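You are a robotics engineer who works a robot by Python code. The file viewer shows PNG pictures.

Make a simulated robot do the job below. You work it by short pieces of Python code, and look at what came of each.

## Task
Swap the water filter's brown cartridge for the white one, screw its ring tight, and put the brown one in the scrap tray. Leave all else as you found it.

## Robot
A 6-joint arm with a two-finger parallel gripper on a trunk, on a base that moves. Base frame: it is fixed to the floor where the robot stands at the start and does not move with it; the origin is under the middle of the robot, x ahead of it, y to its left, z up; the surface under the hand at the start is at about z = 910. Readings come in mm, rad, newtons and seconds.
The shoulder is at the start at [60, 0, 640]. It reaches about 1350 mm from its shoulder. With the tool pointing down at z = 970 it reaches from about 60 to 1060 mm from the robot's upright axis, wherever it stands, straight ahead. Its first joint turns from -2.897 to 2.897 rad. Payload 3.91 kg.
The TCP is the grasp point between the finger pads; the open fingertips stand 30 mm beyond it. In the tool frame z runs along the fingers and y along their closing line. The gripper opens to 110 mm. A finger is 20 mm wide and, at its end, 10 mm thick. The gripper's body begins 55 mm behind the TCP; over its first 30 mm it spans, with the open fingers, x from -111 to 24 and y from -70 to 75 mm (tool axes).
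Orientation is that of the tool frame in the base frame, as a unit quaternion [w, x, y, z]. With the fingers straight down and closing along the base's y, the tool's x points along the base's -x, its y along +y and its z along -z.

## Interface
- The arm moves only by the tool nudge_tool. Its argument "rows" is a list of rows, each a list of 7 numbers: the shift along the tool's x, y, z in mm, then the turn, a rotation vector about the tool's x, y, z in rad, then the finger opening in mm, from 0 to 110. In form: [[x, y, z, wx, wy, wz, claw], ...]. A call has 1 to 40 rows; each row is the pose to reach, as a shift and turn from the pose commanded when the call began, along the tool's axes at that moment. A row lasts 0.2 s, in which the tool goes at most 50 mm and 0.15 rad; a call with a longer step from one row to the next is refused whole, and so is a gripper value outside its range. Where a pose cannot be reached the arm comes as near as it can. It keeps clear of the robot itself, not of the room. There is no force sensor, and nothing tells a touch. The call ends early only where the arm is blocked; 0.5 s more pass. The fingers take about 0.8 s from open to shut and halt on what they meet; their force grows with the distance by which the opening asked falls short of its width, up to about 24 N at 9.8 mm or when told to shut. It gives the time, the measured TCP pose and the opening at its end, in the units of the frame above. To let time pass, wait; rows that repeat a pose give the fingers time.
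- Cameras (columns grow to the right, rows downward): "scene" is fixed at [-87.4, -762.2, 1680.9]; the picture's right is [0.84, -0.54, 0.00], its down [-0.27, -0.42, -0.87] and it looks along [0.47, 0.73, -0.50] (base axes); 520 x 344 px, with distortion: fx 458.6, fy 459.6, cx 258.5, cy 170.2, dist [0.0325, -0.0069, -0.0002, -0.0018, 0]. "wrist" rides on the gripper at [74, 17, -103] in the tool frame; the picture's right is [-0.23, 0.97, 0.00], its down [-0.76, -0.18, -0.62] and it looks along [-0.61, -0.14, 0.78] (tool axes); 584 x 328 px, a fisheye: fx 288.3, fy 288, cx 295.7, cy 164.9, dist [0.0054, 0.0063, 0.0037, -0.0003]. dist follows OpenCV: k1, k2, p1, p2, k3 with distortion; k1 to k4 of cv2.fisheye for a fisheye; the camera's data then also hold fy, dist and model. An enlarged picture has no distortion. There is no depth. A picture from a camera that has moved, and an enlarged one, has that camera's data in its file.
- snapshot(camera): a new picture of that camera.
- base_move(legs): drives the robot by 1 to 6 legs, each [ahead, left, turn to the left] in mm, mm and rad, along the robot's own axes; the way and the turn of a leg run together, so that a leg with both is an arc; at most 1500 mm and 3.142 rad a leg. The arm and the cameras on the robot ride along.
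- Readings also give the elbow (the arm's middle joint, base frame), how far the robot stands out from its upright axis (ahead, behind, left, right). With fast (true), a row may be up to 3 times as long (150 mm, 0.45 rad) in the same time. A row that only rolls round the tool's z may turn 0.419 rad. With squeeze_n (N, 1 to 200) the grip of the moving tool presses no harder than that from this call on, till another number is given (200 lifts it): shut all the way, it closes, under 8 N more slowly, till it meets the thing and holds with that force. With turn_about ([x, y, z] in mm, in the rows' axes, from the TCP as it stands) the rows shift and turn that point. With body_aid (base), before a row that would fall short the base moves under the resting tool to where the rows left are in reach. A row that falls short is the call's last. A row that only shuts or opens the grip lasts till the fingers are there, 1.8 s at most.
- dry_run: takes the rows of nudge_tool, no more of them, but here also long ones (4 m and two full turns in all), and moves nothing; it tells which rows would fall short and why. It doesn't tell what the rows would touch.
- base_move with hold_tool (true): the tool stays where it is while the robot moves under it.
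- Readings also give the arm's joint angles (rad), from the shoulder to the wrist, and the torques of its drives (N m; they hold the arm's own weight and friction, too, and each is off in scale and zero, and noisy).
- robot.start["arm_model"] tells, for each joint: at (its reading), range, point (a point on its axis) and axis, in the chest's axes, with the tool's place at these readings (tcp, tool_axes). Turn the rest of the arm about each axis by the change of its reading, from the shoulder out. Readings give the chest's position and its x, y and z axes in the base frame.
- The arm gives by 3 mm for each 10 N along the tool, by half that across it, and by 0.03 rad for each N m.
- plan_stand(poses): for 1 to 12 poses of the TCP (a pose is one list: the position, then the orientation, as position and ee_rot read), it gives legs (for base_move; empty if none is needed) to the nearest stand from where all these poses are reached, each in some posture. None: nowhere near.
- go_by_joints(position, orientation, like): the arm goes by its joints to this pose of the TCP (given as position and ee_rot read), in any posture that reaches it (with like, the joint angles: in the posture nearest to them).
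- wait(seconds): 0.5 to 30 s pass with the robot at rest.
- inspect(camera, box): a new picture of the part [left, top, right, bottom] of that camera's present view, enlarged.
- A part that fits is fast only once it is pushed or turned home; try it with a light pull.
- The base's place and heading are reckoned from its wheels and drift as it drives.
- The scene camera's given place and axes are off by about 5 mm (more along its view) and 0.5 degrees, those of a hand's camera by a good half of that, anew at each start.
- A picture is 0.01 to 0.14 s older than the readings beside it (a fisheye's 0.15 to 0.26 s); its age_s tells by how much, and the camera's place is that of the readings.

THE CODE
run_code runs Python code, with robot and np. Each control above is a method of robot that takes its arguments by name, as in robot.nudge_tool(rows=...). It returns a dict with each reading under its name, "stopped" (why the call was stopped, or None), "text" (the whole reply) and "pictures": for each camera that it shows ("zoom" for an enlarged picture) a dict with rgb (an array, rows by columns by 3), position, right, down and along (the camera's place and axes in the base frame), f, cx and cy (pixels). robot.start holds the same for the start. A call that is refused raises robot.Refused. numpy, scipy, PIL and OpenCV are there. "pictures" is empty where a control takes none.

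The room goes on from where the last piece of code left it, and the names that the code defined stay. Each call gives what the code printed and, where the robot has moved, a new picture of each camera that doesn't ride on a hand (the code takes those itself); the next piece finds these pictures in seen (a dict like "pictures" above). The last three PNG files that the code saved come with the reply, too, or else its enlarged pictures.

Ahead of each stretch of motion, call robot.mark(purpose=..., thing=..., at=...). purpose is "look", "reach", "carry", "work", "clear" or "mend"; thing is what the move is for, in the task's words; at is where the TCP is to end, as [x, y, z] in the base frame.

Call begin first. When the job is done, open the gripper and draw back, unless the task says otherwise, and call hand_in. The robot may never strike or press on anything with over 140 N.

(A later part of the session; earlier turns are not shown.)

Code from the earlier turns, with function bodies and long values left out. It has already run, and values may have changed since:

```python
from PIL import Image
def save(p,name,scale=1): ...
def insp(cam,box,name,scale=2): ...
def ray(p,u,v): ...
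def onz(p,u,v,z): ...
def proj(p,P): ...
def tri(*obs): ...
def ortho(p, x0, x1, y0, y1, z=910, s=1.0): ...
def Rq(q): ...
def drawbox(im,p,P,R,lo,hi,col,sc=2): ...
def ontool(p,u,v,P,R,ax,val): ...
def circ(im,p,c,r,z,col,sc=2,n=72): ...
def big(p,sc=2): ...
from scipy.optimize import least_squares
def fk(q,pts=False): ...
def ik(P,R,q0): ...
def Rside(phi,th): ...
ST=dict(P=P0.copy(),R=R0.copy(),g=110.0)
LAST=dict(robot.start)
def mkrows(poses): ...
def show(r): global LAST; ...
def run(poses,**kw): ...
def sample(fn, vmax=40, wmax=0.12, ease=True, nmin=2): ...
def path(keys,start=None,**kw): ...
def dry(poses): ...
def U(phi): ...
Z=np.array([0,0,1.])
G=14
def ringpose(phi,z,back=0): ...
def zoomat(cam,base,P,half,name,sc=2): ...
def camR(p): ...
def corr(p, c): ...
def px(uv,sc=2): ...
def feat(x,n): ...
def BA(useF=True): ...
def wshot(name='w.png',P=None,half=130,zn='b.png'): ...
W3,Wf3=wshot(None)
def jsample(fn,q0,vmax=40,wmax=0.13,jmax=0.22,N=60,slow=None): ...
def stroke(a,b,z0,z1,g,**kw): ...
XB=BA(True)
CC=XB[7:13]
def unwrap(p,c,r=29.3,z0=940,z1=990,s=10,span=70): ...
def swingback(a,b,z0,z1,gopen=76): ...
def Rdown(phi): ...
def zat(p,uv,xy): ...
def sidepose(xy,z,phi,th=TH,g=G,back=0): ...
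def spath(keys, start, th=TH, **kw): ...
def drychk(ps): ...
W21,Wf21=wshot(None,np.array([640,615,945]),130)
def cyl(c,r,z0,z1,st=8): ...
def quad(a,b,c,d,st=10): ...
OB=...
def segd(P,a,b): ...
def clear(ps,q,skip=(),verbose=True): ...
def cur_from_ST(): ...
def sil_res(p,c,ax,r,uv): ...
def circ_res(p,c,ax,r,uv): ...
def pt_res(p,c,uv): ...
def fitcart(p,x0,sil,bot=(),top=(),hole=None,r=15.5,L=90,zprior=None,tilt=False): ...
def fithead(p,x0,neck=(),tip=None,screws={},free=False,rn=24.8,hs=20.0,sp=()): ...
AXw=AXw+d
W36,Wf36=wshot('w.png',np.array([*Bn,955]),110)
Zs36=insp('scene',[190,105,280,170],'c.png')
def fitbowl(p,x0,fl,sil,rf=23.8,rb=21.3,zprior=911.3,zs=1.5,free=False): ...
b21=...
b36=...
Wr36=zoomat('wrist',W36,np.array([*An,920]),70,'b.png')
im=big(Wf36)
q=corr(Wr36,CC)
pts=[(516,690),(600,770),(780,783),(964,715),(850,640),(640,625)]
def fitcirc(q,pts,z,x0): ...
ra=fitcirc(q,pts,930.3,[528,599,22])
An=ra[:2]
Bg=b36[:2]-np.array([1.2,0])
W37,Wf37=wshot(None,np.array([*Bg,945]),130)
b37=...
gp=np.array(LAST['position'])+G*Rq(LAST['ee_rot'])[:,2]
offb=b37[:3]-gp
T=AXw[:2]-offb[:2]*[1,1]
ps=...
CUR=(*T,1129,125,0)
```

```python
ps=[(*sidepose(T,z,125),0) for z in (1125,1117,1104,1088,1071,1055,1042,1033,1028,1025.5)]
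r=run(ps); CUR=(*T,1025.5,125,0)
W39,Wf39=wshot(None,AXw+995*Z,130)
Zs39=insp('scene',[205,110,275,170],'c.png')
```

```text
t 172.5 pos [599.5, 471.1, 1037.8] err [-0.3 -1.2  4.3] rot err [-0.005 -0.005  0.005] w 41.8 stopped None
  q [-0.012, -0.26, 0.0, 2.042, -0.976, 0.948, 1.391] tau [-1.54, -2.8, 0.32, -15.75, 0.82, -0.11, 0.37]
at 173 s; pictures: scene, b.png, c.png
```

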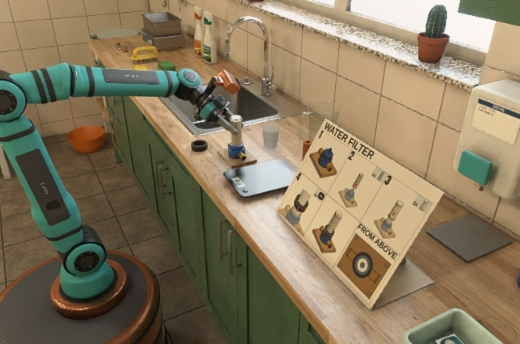

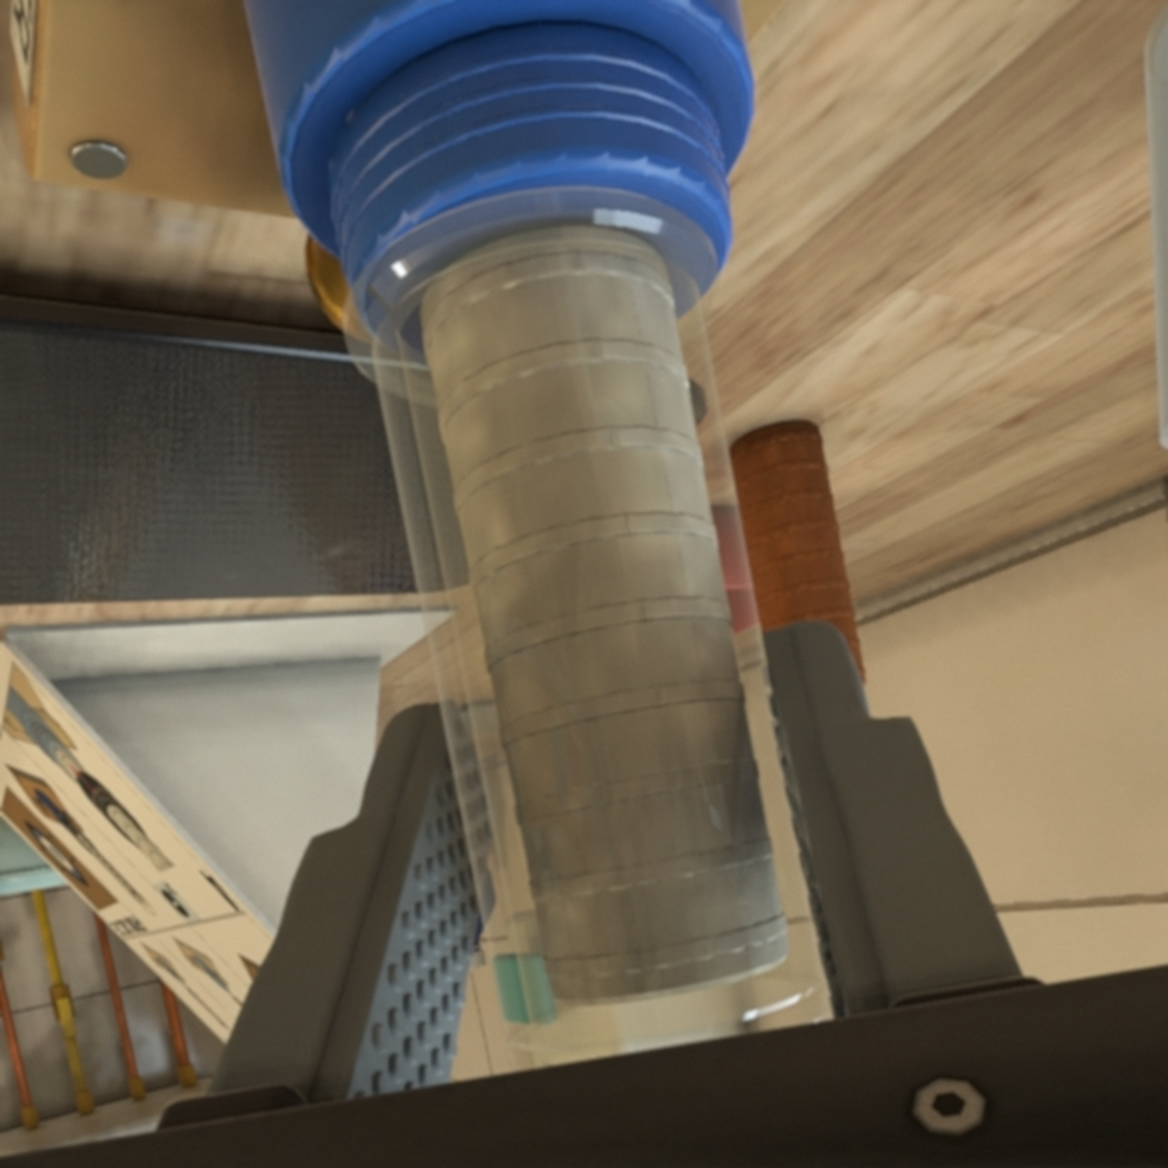

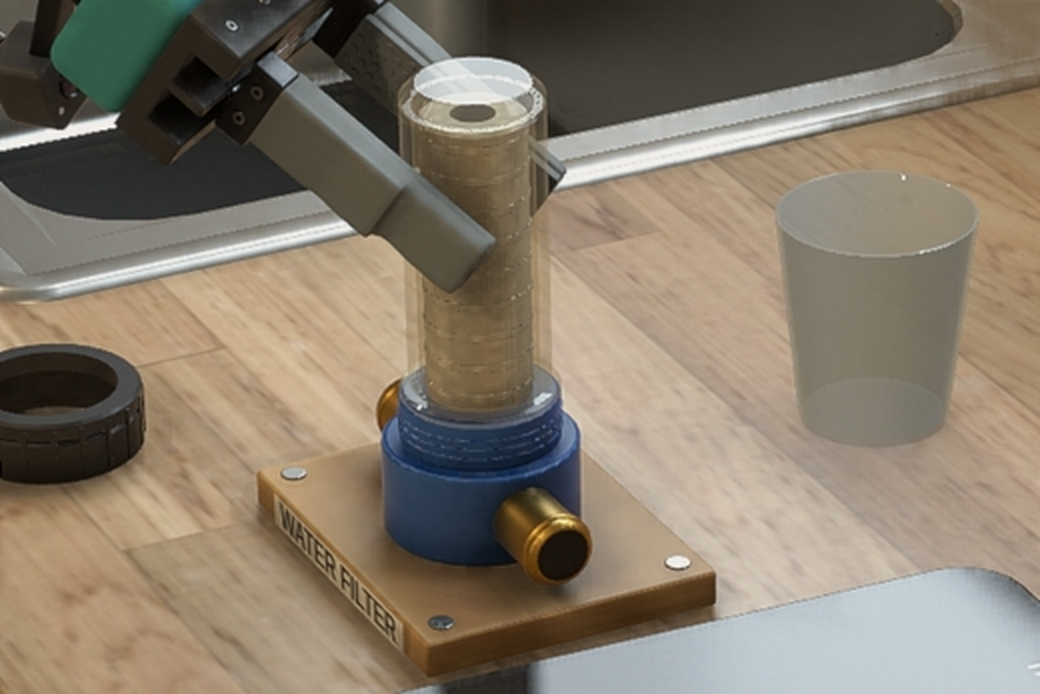

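```python
h39=fithead(Wf39,[607,464,966.5],neck=[(350,290),(733,228),(722,268),(700,298),(385,343)],rn=23.7,hs=20,screws={'nr':(98,159)})
b39=fitbowl(Wf39,[607,464,966.5],[((343,315),1),((450,212),0),((580,186),0),((718,275),1)],[(388,450),(415,595),(725,440),(750,580)],rf=b21[3],rb=b21[4],zprior=h39[2],zs=0.3)
print('bowl vs head',b39[:3]-h39[:3])
T2=T+np.array([0.8,1.5])
r=run([(*sidepose((T+T2)/2,1028.5,125),0),(*sidepose(T2,1028.5,125),0)]); CUR=(*T2,1028.5,125,0)
W40,Wf40=wshot(None,AXw+995*Z,130)
Zs40=insp('scene',[215,130,260,160],'c.png')
```

```text
head [606.921 466.008 965.505  23.7    20.   ] res [ 1.5  0.7 -0.4  0.1 -0.9 -1.2  1.  -1.8 -0.7  0.   0. ]
bowl [606.319 461.874 965.805  23.727  21.25 ] res [ 0.5 -0.7  0.   2.2  0.2  1.1 -0.1 -0.4  1.   0.4  0.1]
bowl vs head [-0.602 -4.134  0.301]
t 173.2 pos [600.3, 472.2, 1037.8] err [-0.3 -1.6  1.3] rot err [-0.005 -0.001 -0.001] w 41.8 stopped None
  q [-0.016, -0.257, 0.0, 2.039, -0.976, 0.955, 1.391] tau [-2.93, -4.71, 1.01, -21.55, -0.24, -0.75, 0.29]
at 173 s; pictures: scene, b.png, c.png
```

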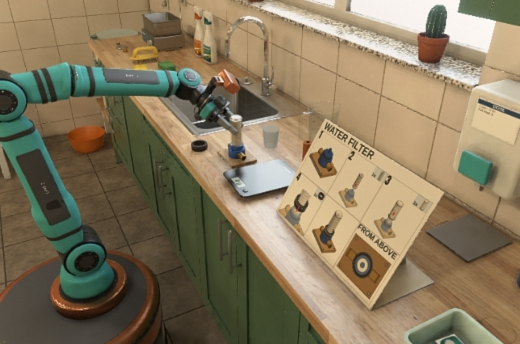

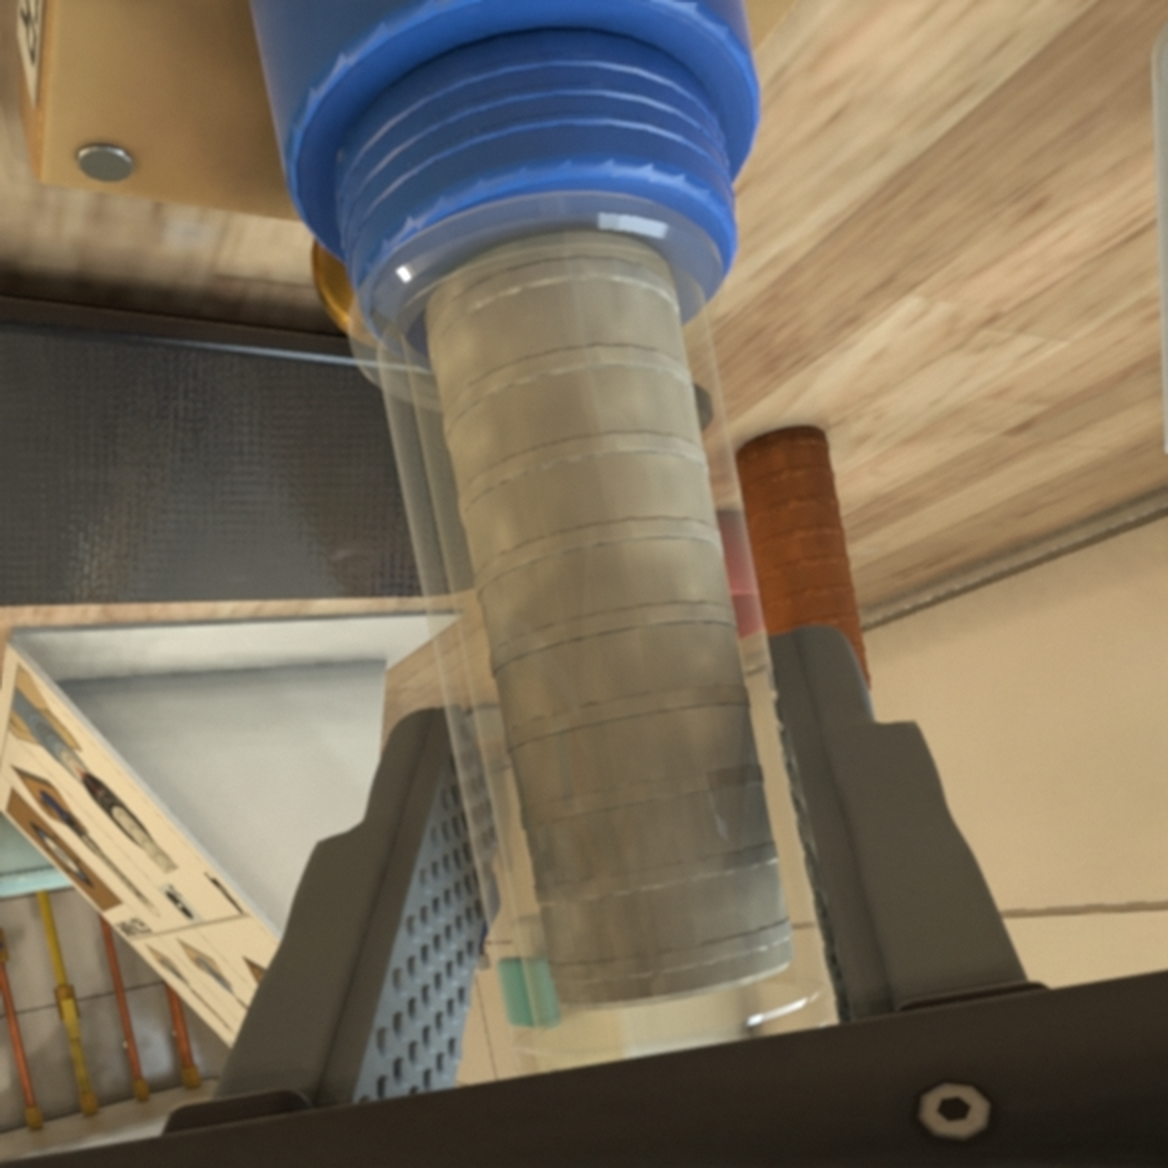

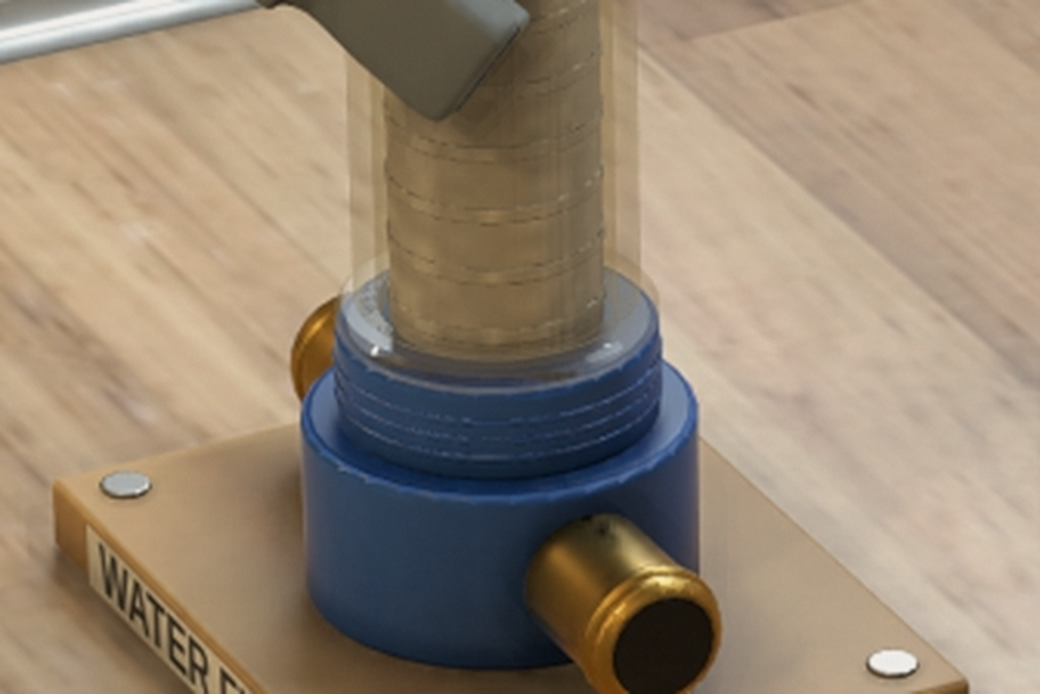

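```python
r=run([(*sidepose(T2,1031,125),0),(*sidepose(T2,1029.7,125),0)]); 
W41,Wf41=wshot(None,AXw+995*Z,130,'a.png')
OB['bowl']=cyl(AXw,22,967,1067); OB['ring']=cyl(An,30,911,931)
robot.mark(purpose='clear',thing='bowl',at=list(sidepose(T2+50*U(125)[:2],1052,125)[0]))
ps=[(*sidepose(T2,1029.7,125),70)]+spath([(*(T2+55*U(125)[:2]),1052,125,72)],(*T2,1029.7,125,70),vmax=26)[:-1]
r=run(ps); CUR=cur_from_ST()
W42,Wf42=wshot(None,AXw+995*Z,110)
Zs42=insp('scene',[205,110,275,170],'c.png')
for ph in (125,150,200,220,240):
    b,Q=clear([(*sidepose(An,930,ph),80),(*sidepose(An,960,ph),80)],[0,0,0,2,-1 if ph<180 else 1,1,1.5 if ph<180 else -1.5],skip=('ring',),verbose=False); print(ph,Q[0].round(2),{k:v for k,v in b.items() if v[0]<70})
for ph in (80,90,255,265,275):
    b,Q=clear([(*sidepose(AXw,969,ph),80),(*sidepose(AXw,980,ph),80)],[0,0,0,2,-1 if ph<180 else 1,1,1.5 if ph<180 else -1.5],skip=('ring','head','white'),verbose=False); print('ring at filter',ph,Q[0].round(2),{k:v for k,v in b.items() if v[0]<70})
```

```text
t 173.6 pos [599.2, 473.8, 1038.7] err [-1.4  0.   1. ] rot err [ 0.003 -0.002  0.003] w 41.8 stopped None
  q [-0.016, -0.258, 0.0, 2.035, -0.963, 0.953, 1.386] tau [-0.16, -6.36, 1.42, -22.92, -1.18, -0.69, 0.18]
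t 175.6 pos [571.4, 514.7, 1059.0] err [-0.7  0.2  1.1] rot err [ 0.003 -0.001  0.004] w 70.9 stopped None
  q [-0.115, -0.307, 0.0, 2.039, -0.958, 1.061, 1.405] tau [-0.47, -4.34, 0.96, -22.86, -1.16, -0.46, 0.14]
125 [-0.37 -0.31  0.    2.27 -1.05  1.16  1.76] {}
150 [-0.26 -0.44  0.    2.35 -1.03  0.73  1.4 ] {}
200 [ 0.22 -0.47  0.    2.37  0.95  0.59 -1.23] {'head': (65, 'hand6', 1)}
220 [ 0.35 -0.38  0.    2.31  1.07  0.95 -1.61] {'head': (55, 'hand0', 0), 'bowl': (60, 'hand0', 0), 'white': (66, 'hand0', 0)}
240 [ 0.4  -0.27  0.    2.23  1.02  1.26 -1.84] {'head': (32, 'hand0', 0), 'bowl': (40, 'hand0', 0), 'white': (46, 'hand0', 0)}
ring at filter 80 [-0.07 -0.    0.    1.91 -0.92  1.56  1.98] {'glass': (40, 'hand0', 0), 'bowl': (12, 'hand1', 1)}
ring at filter 90 [-0.08 -0.05  0.    1.97 -0.97  1.43  1.89] {'glass': (54, 'hand0', 0), 'bowl': (12, 'hand1', 1)}
ring at filter 255 [ 0.55  0.02  0.    1.89  0.9   1.61 -2.02] {'glass': (58, 'hand6', 0), 'scale': (22, 'hand3', 0), 'bowl': (12, 'hand1', 1)}
ring at filter 265 [ 0.54  0.07  0.    1.83  0.84  1.73 -2.11] {'glass': (59, 'hand6', 1), 'scale': (23, 'hand3', 0), 'bowl': (12, 'hand1', 0)}
ring at filter 275 [ 0.51  0.11  0.    1.78  0.77  1.84 -2.2 ] {'glass': (61, 'hand6', 1), 'scale': (23, 'hand3', 0), 'bowl': (12, 'hand1', 1)}
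at 176 s; pictures: scene, a.png, b.png, c.png
```

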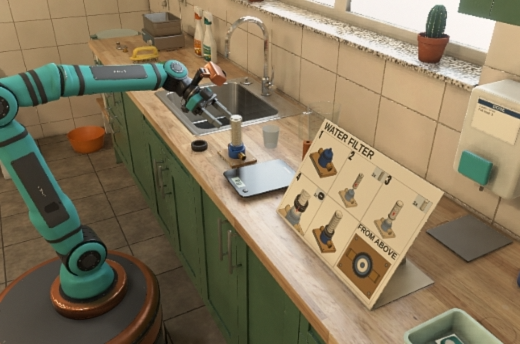

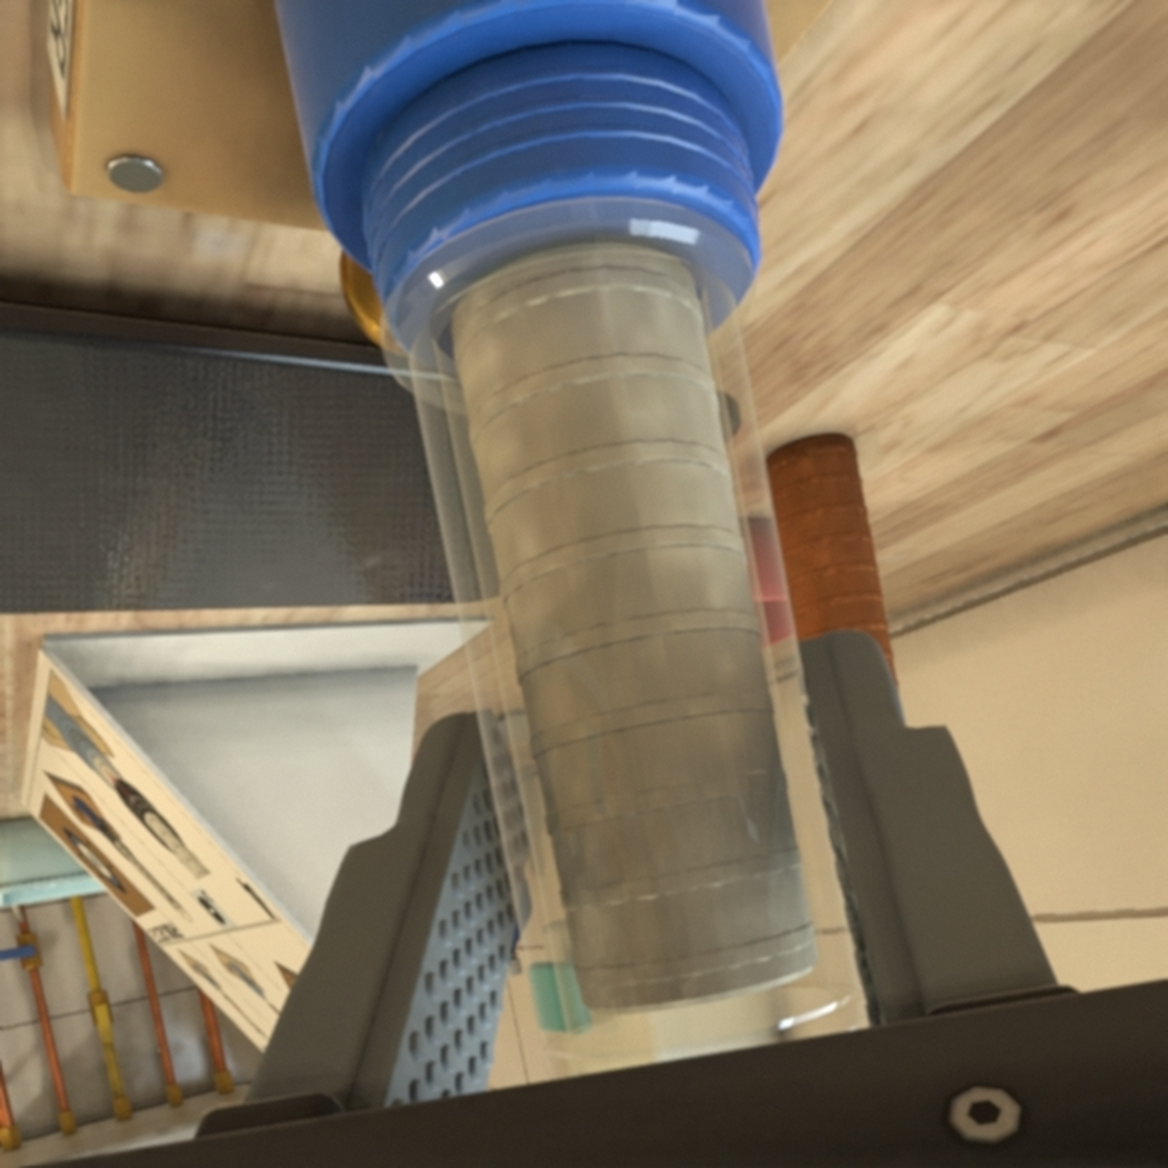

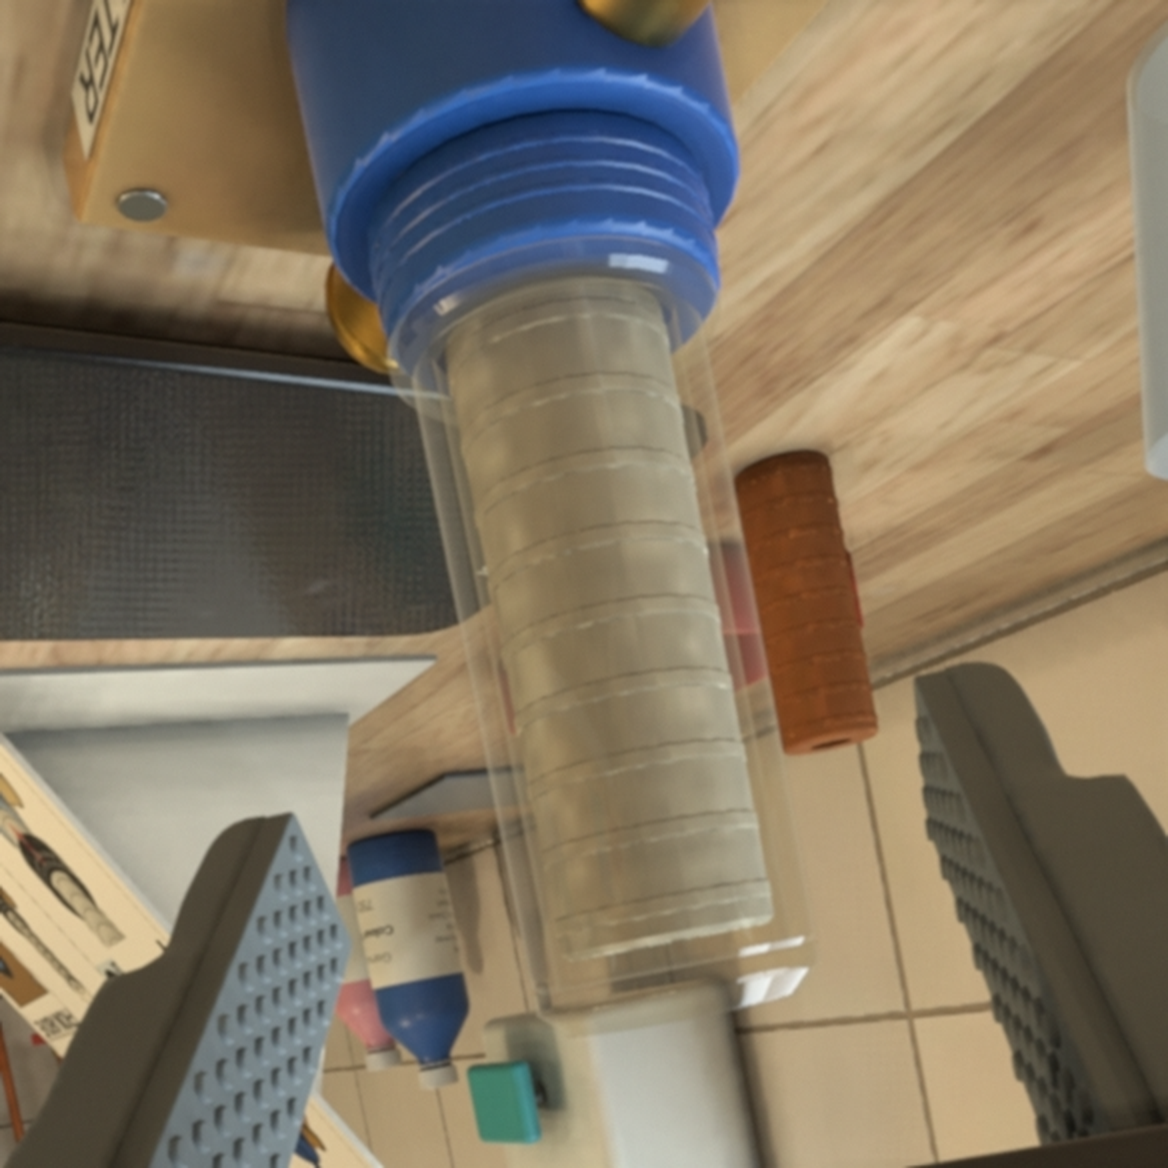

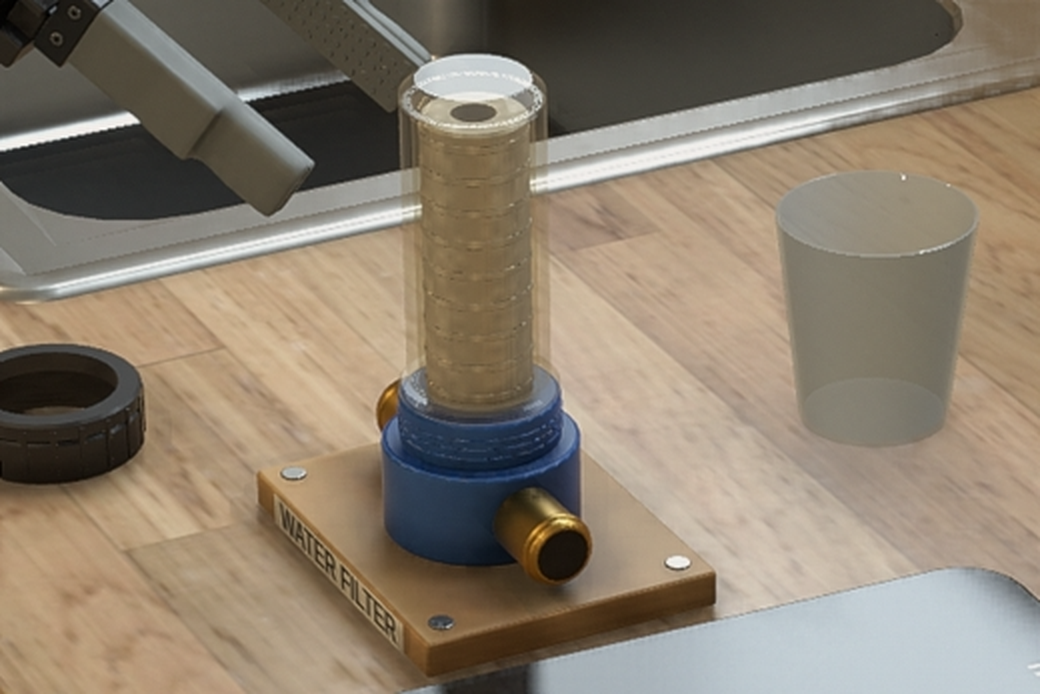

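```python
ps=spath([(530,555,1030,165,76),(*(An+30*U(205)[:2]),960,205,80),(*(An+10*U(205)[:2]),939,205,78)],CUR,vmax=32,jmax=0.26)
ps=ps[:-1]+[(*sidepose(An+k*U(205)[:2],z,205),78) for k,z in ((8,937),(3,931.5),(0,928.3))]
clear(ps,LAST['joint angles']); drychk(ps)
print(np.array([p+G*R[:,2] for p,R,g in ps]).round())
robot.mark(purpose='reach',thing='ring',at=list(ps[-1][0]))
r=run(ps); CUR=(*An,928.3,205,78)
W43,Wf43=wshot(None,np.array([*An,925]),130)
Zs43=insp('scene',[170,120,240,170],'c.png')
```

```text
{'head': (63, 'hand6', 12), 'bowl': (29, 'hand6', 0), 'ring': (9, 'hand6', 15), 'white': (35, 'hand6', 0)} | q min [-0.12 -0.55  0.    2.05 -0.95  0.48 -1.35] max [ 0.33 -0.32  0.    2.36  1.01  1.04  1.38]
18 rows; every row is in reach
[[ 575.  509. 1050.]
 [ 567.  517. 1049.]
 [ 557.  527. 1046.]
 [ 548.  536. 1042.]
 [ 540.  544. 1038.]
 [ 533.  552. 1033.]
 [ 528.  557. 1028.]
 [ 524.  560. 1024.]
 [ 521.  563. 1019.]
 [ 518.  565. 1014.]
 [ 514.  568. 1008.]
 [ 511.  571. 1000.]
 [ 506.  575.  986.]
 [ 503.  584.  962.]
 [ 514.  590.  945.]
 [ 523.  594.  937.]
 [ 527.  596.  932.]
 [ 530.  597.  928.]]
t 179.7 pos [519.6, 594.0, 937.2] err [0.2 1.9 0.9] rot err [-0.003 -0.004 -0.006] w 78.4 stopped None
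  q [0.265, -0.45, 0.0, 2.36, 1.012, 0.677, -1.353] tau [-0.64, 1.66, 1.87, -23.22, 0.71, -0.5, 0.18]
at 180 s; pictures: scene, b.png, c.png
```

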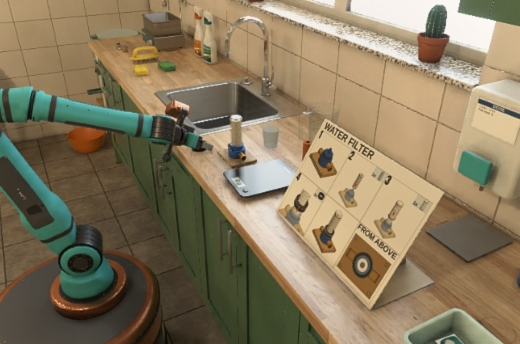

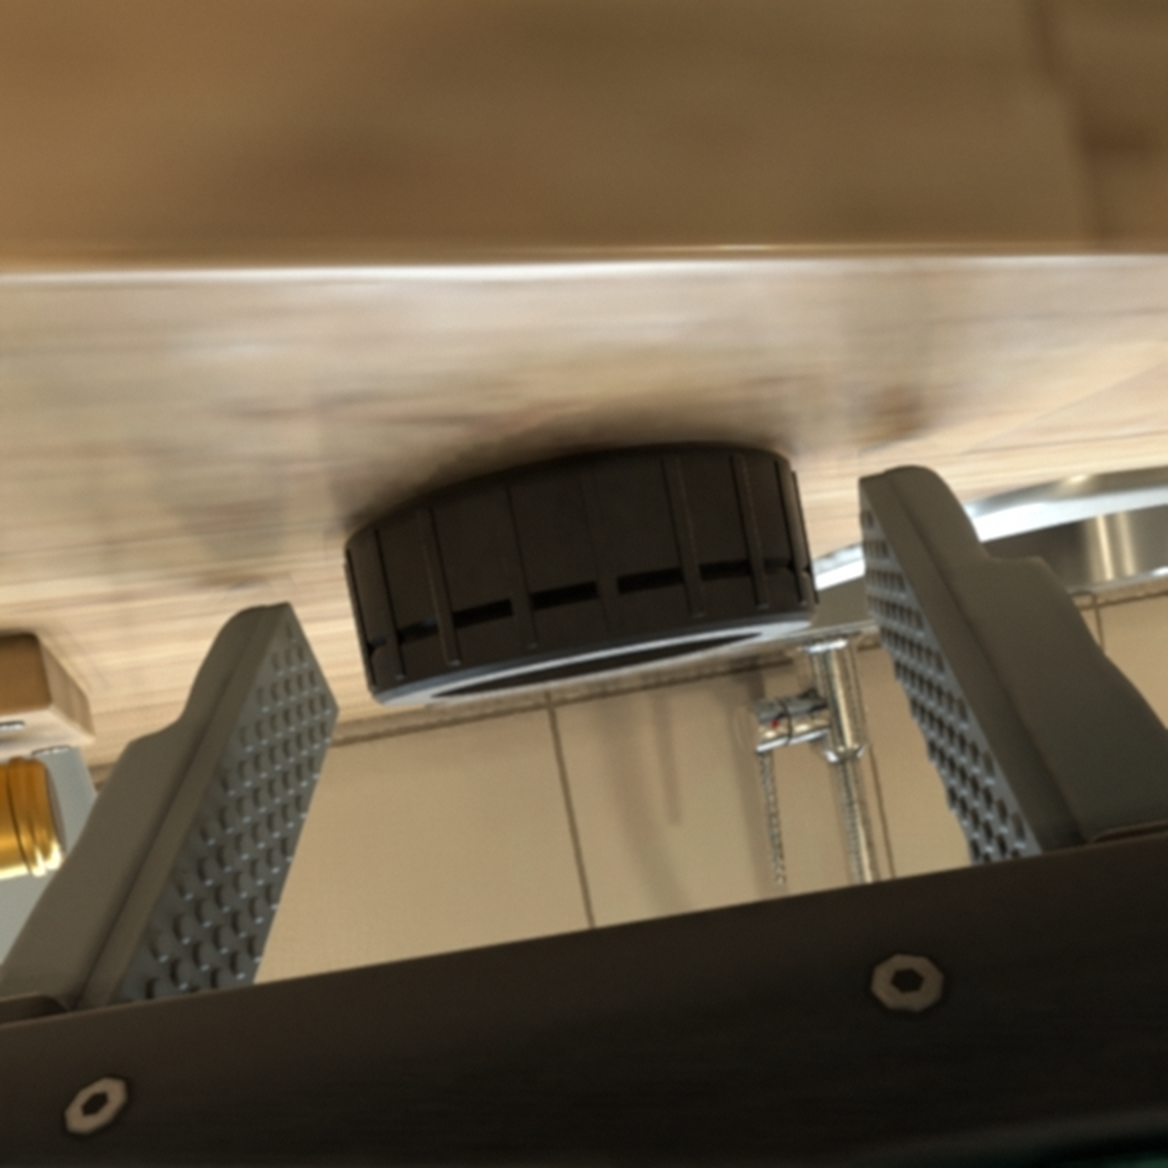

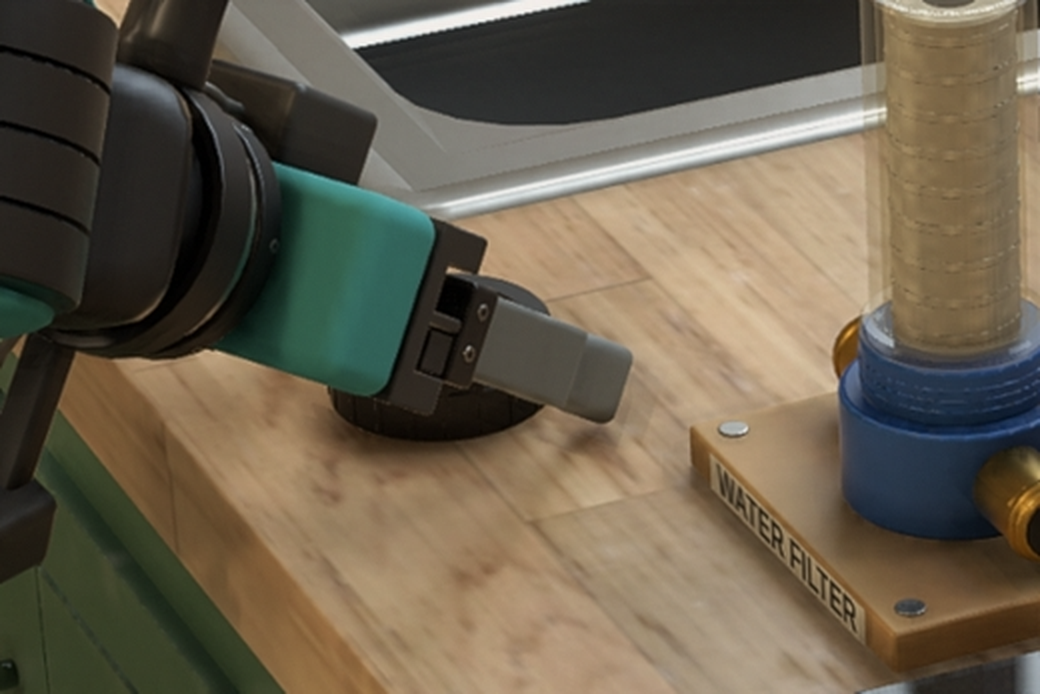

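```python
r=run([(ST['P'],ST['R'],0)]); assert 55<r['gripper_width']<60
W44,Wf44=wshot(None,np.array([*An,925]),130,'a.png'); P44=np.array(LAST['position']); R44=Rq(LAST['ee_rot'])
CUR=(*An,928.3,205,0)
ps=spath([(An[0],An[1]-2,975,207,0),(545,565,1085,228,0),(595,485,1112,262,0),(*AXw[:2],1102,270,0),(*AXw[:2],1094,270,0)],CUR,vmax=32,jmax=0.26)
clear(ps[2:],LAST['joint angles'],skip=('ring',)); drychk(ps)
print(np.array([p+G*R[:,2] for p,R,g in ps]).round())
robot.mark(purpose='carry',thing='ring',at=list(sidepose(AXw,984,270)[0]))
r=run(ps); CUR=(*AXw[:2],1094,270,0)
W45,Wf45=wshot(None,AXw+1065*Z,110)
Zs45=insp('scene',[200,85,290,150],'c.png')
```

```text
t 180.9 pos [519.2, 593.7, 937.4] err [-0.2  1.6  1.1] rot err [-0.003 -0.001  0.001] w 58.3 stopped None
  q [0.267, -0.45, 0.0, 2.358, 1.012, 0.684, -1.356] tau [-0.81, 0.78, 0.56, -22.12, 0.68, -0.47, 0.13]
{'bowl': (10, 'hand6', 11), 'white': (20, 'hand5', 11)} | q min [ 0.3  -0.46  0.    1.59  0.85  0.82 -1.98] max [ 0.52  0.06  0.    2.25  0.96  1.95 -1.28]
14 rows; every row is in reach
[[ 530.  597.  939.]
 [ 530.  596.  961.]
 [ 530.  593.  991.]
 [ 532.  589. 1020.]
 [ 536.  582. 1048.]
 [ 541.  572. 1074.]
 [ 548.  560. 1089.]
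 [ 556.  546. 1098.]
 [ 567.  529. 1104.]
 [ 578.  512. 1109.]
 [ 589.  494. 1112.]
 [ 600.  477. 1111.]
 [ 608.  464. 1103.]
 [ 608.  464. 1094.]]
t 184.8 pos [608.0, 452.3, 1102.0] err [ 0.3  0.2 -0. ] rot err [-0.002 -0.003 -0.   ] w 58.3 stopped None
  q [0.527, 0.058, 0.0, 1.609, 0.855, 1.939, -1.984] tau [-0.18, -18.38, 0.75, -21.55, 0.74, 0.02, 0.12]
at 185 s; pictures: scene, a.png, b.png, c.png
```

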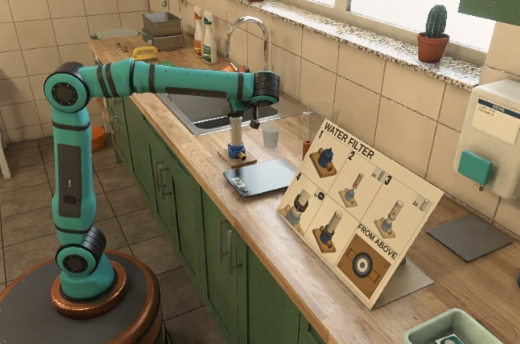

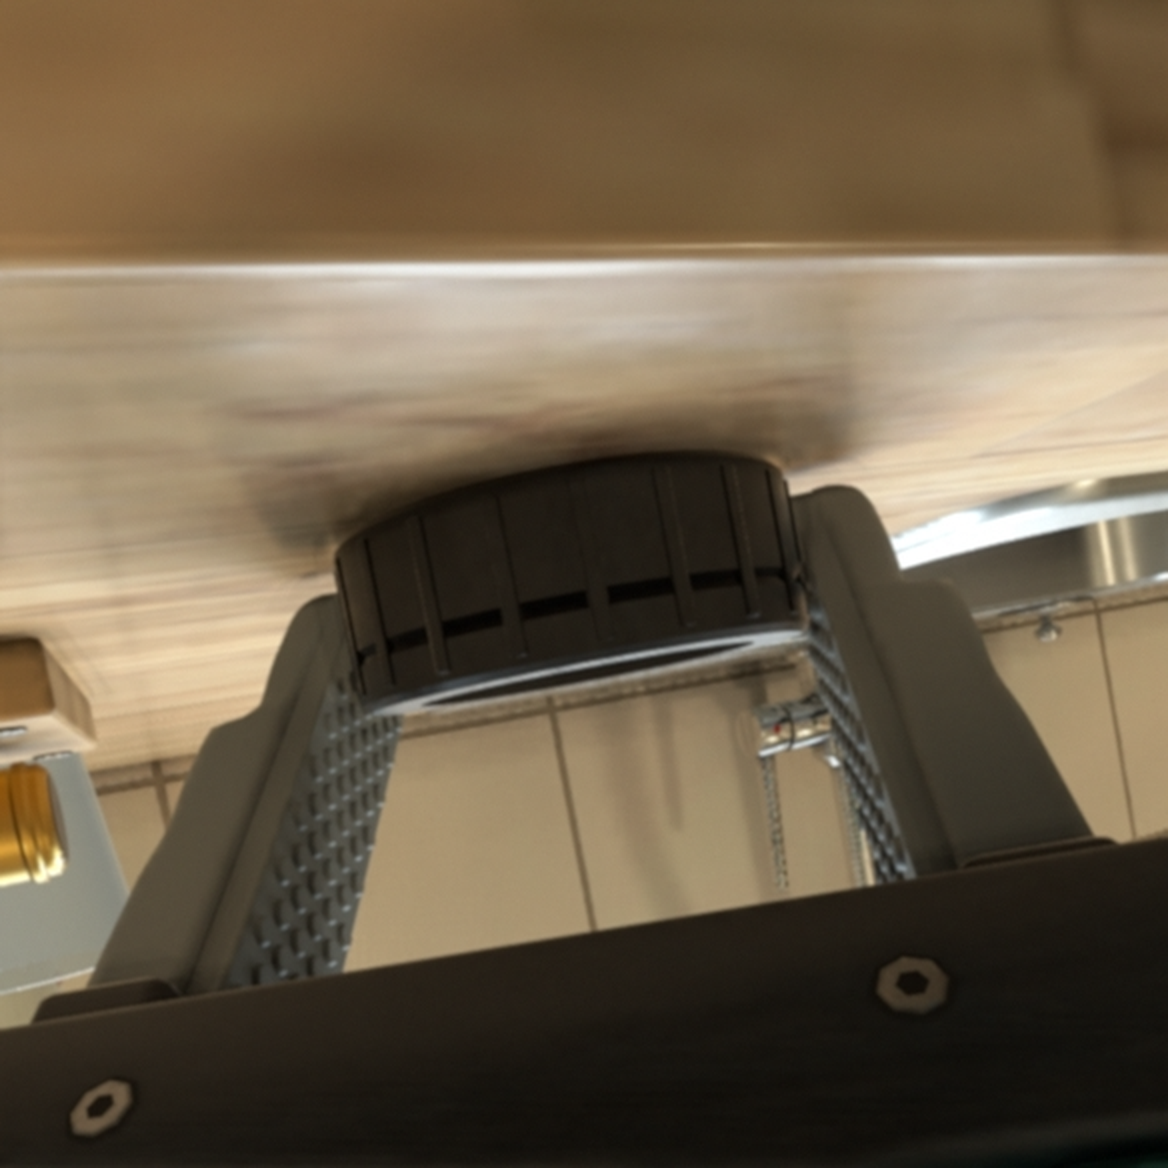

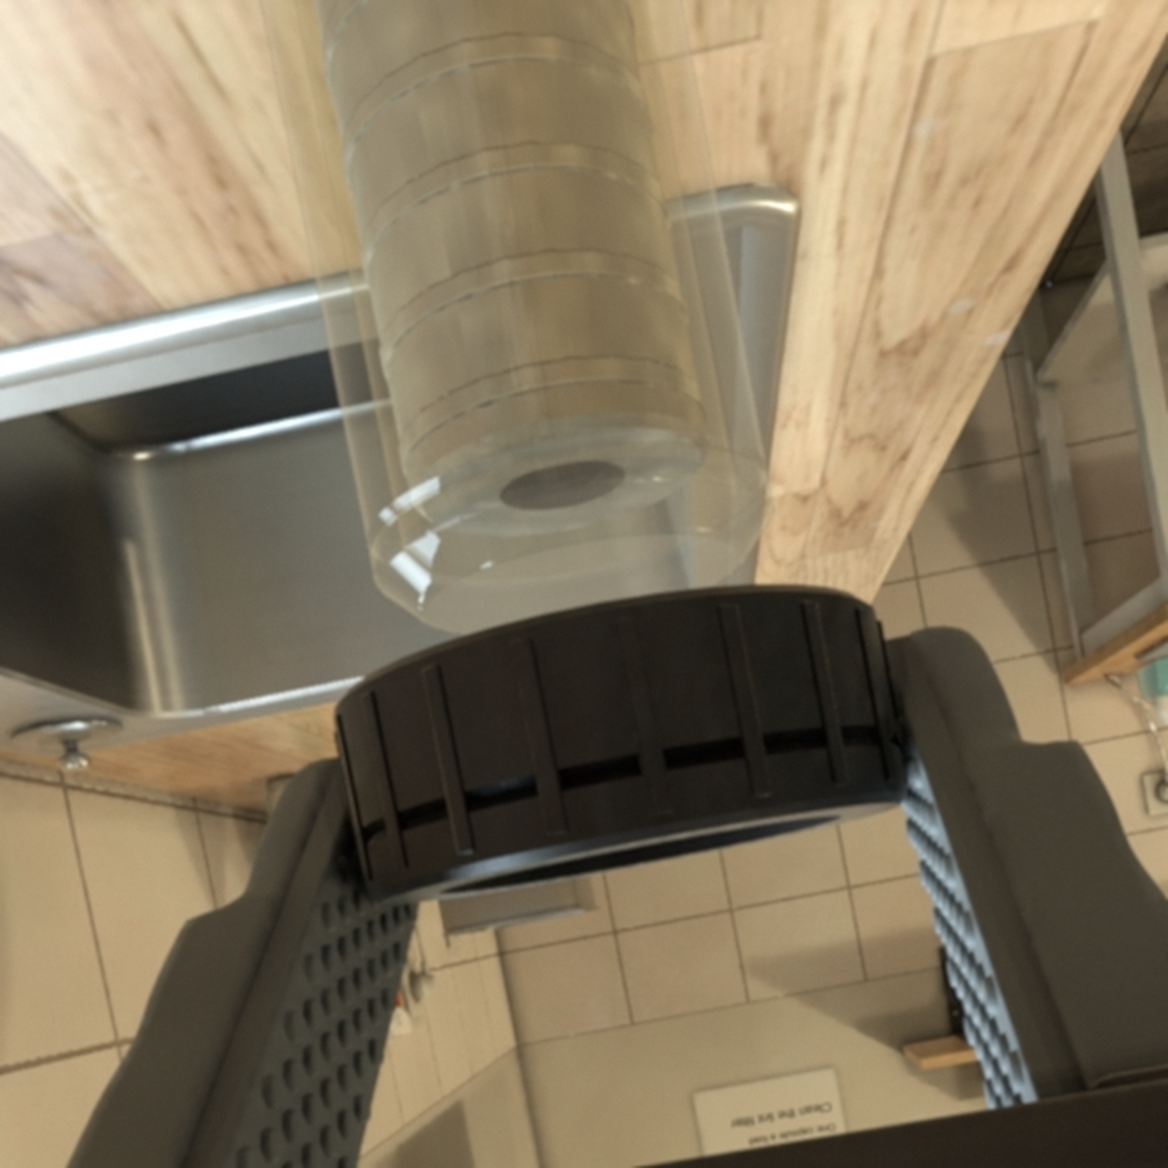

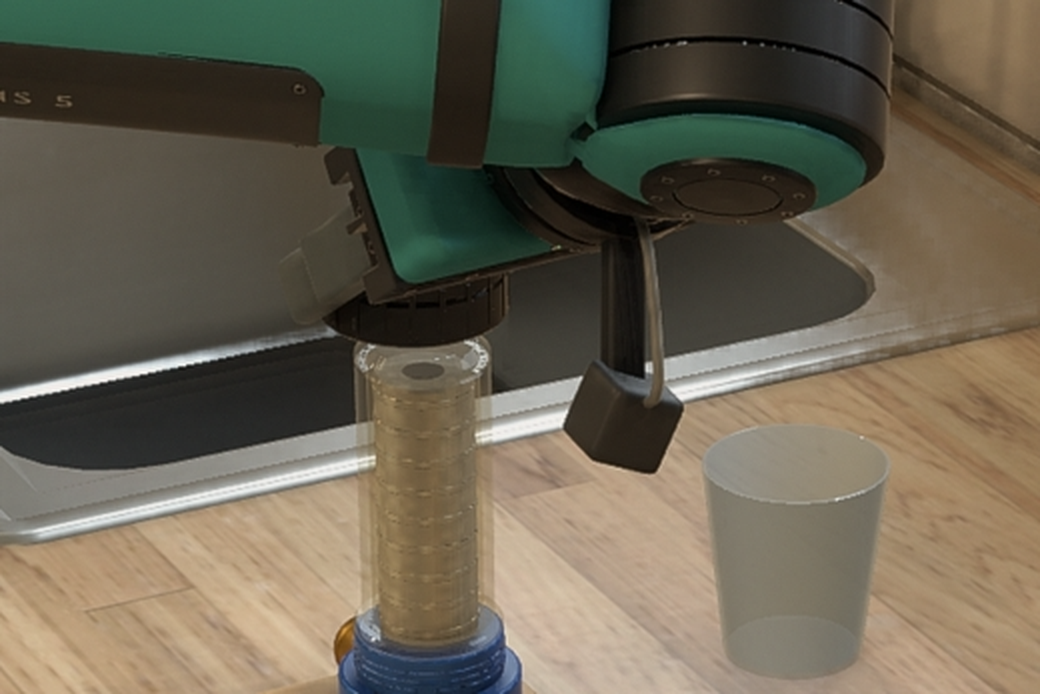

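```python
def fitring(p,x0,sil,bot,top=(),r=29.3,free=False):
    p=corr(p,CC)
    def f(x):
        c=x[:3]
        return np.array([sil_res(p,c,Z,x[3],u)/0.25 for u in sil]+[circ_res(p,c+0.3*Z,Z,x[3]-0.8,u)/0.25 for u in bot]+[circ_res(p,c+19*Z,Z,x[3]-1.0,u)/0.25 for u in top]+[(x[3]-r)/0.05]+([(c[2]-x0[2])/0.2] if free else []))
    s=least_squares(f,np.r_[x0,r]); print('ring',s.x,s.fun.round(1)); return s.x
# known reference: the ring on its thread, first grip
rr=fitring(Wf3,[607.7,470.6,957],[(356,655),(380,770),(812,560),(836,670)],[(600,565),(450,601),(750,539)],r=29.3)
r45=fitring(Wf45,[608,464,1076],[(336,730),(364,875),(880,622),(905,770)],[(600,598),(430,646),(780,585)],r=29.3)
q=corr(Wf45,CC); top=onz(q,*px((562,485)),1056.3); print('cart top',top)
s=least_squares(lambda x:[sil_res(q,np.r_[x,1000],Z,21.25,u) for u in [(300,180),(340,400),(370,560),(715,190),(765,470)]],[607,464]); print('bowl',s.x,s.fun)
print('scene lateral: ring - bowl',(onz(Zs45,*px((416,308)),1080)-onz(Zs45,*px((423,371)),1060))@np.array(Zs45['right']))
gp=np.array(LAST['position'])+G*Rq(LAST['ee_rot'])[:,2]; print('grip point',gp,'ring in hand',r45[:3]-gp)
```

```text
ring [608.287 470.142 956.556  29.299] [ 0.2 -0.  -1.1  0.7 -1.  -1.3  2.6 -0. ]
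ring [ 607.964  464.684 1074.342   29.3  ] [-0.2  0.1  0.3 -0.2  1.  -0.1 -0.9 -0. ]
cart top [ 608.274  460.106 1056.3  ]
bowl [608.631 463.386] [-0.253  0.057  0.194  0.043 -0.046]
scene lateral: ring - bowl -1.7917454906273036
grip point [ 608.026  463.755 1093.951] ring in hand [ -0.062   0.929 -19.609]
at 185 s; pictures: none, as the robot has not moved
```

```python
T3=AXw[:2]+np.array([0.4,-1.3])
ps=[(*sidepose(T3,z,270),0) for z in (1090,1084,1076,1067,1057,1044,1029,1014,1002,994,990.5)]
r=run(ps); CUR=(*T3,990.5,270,0)
W46,Wf46=wshot(None,AXw+960*Z,120)
Zs46=insp('scene',[205,110,275,170],'c.png')
```

```text
t 187.7 pos [609.8, 450.9, 998.6] err [1.7 0.1 0.1] rot err [-0.002 -0.003 -0.   ] w 58.3 stopped None
  q [0.527, 0.08, 0.0, 1.773, 0.812, 1.813, -2.129] tau [-0.53, -18.35, 1.52, -21.74, 0.65, 0.28, 0.29]
at 188 s; pictures: scene, b.png, c.png
```

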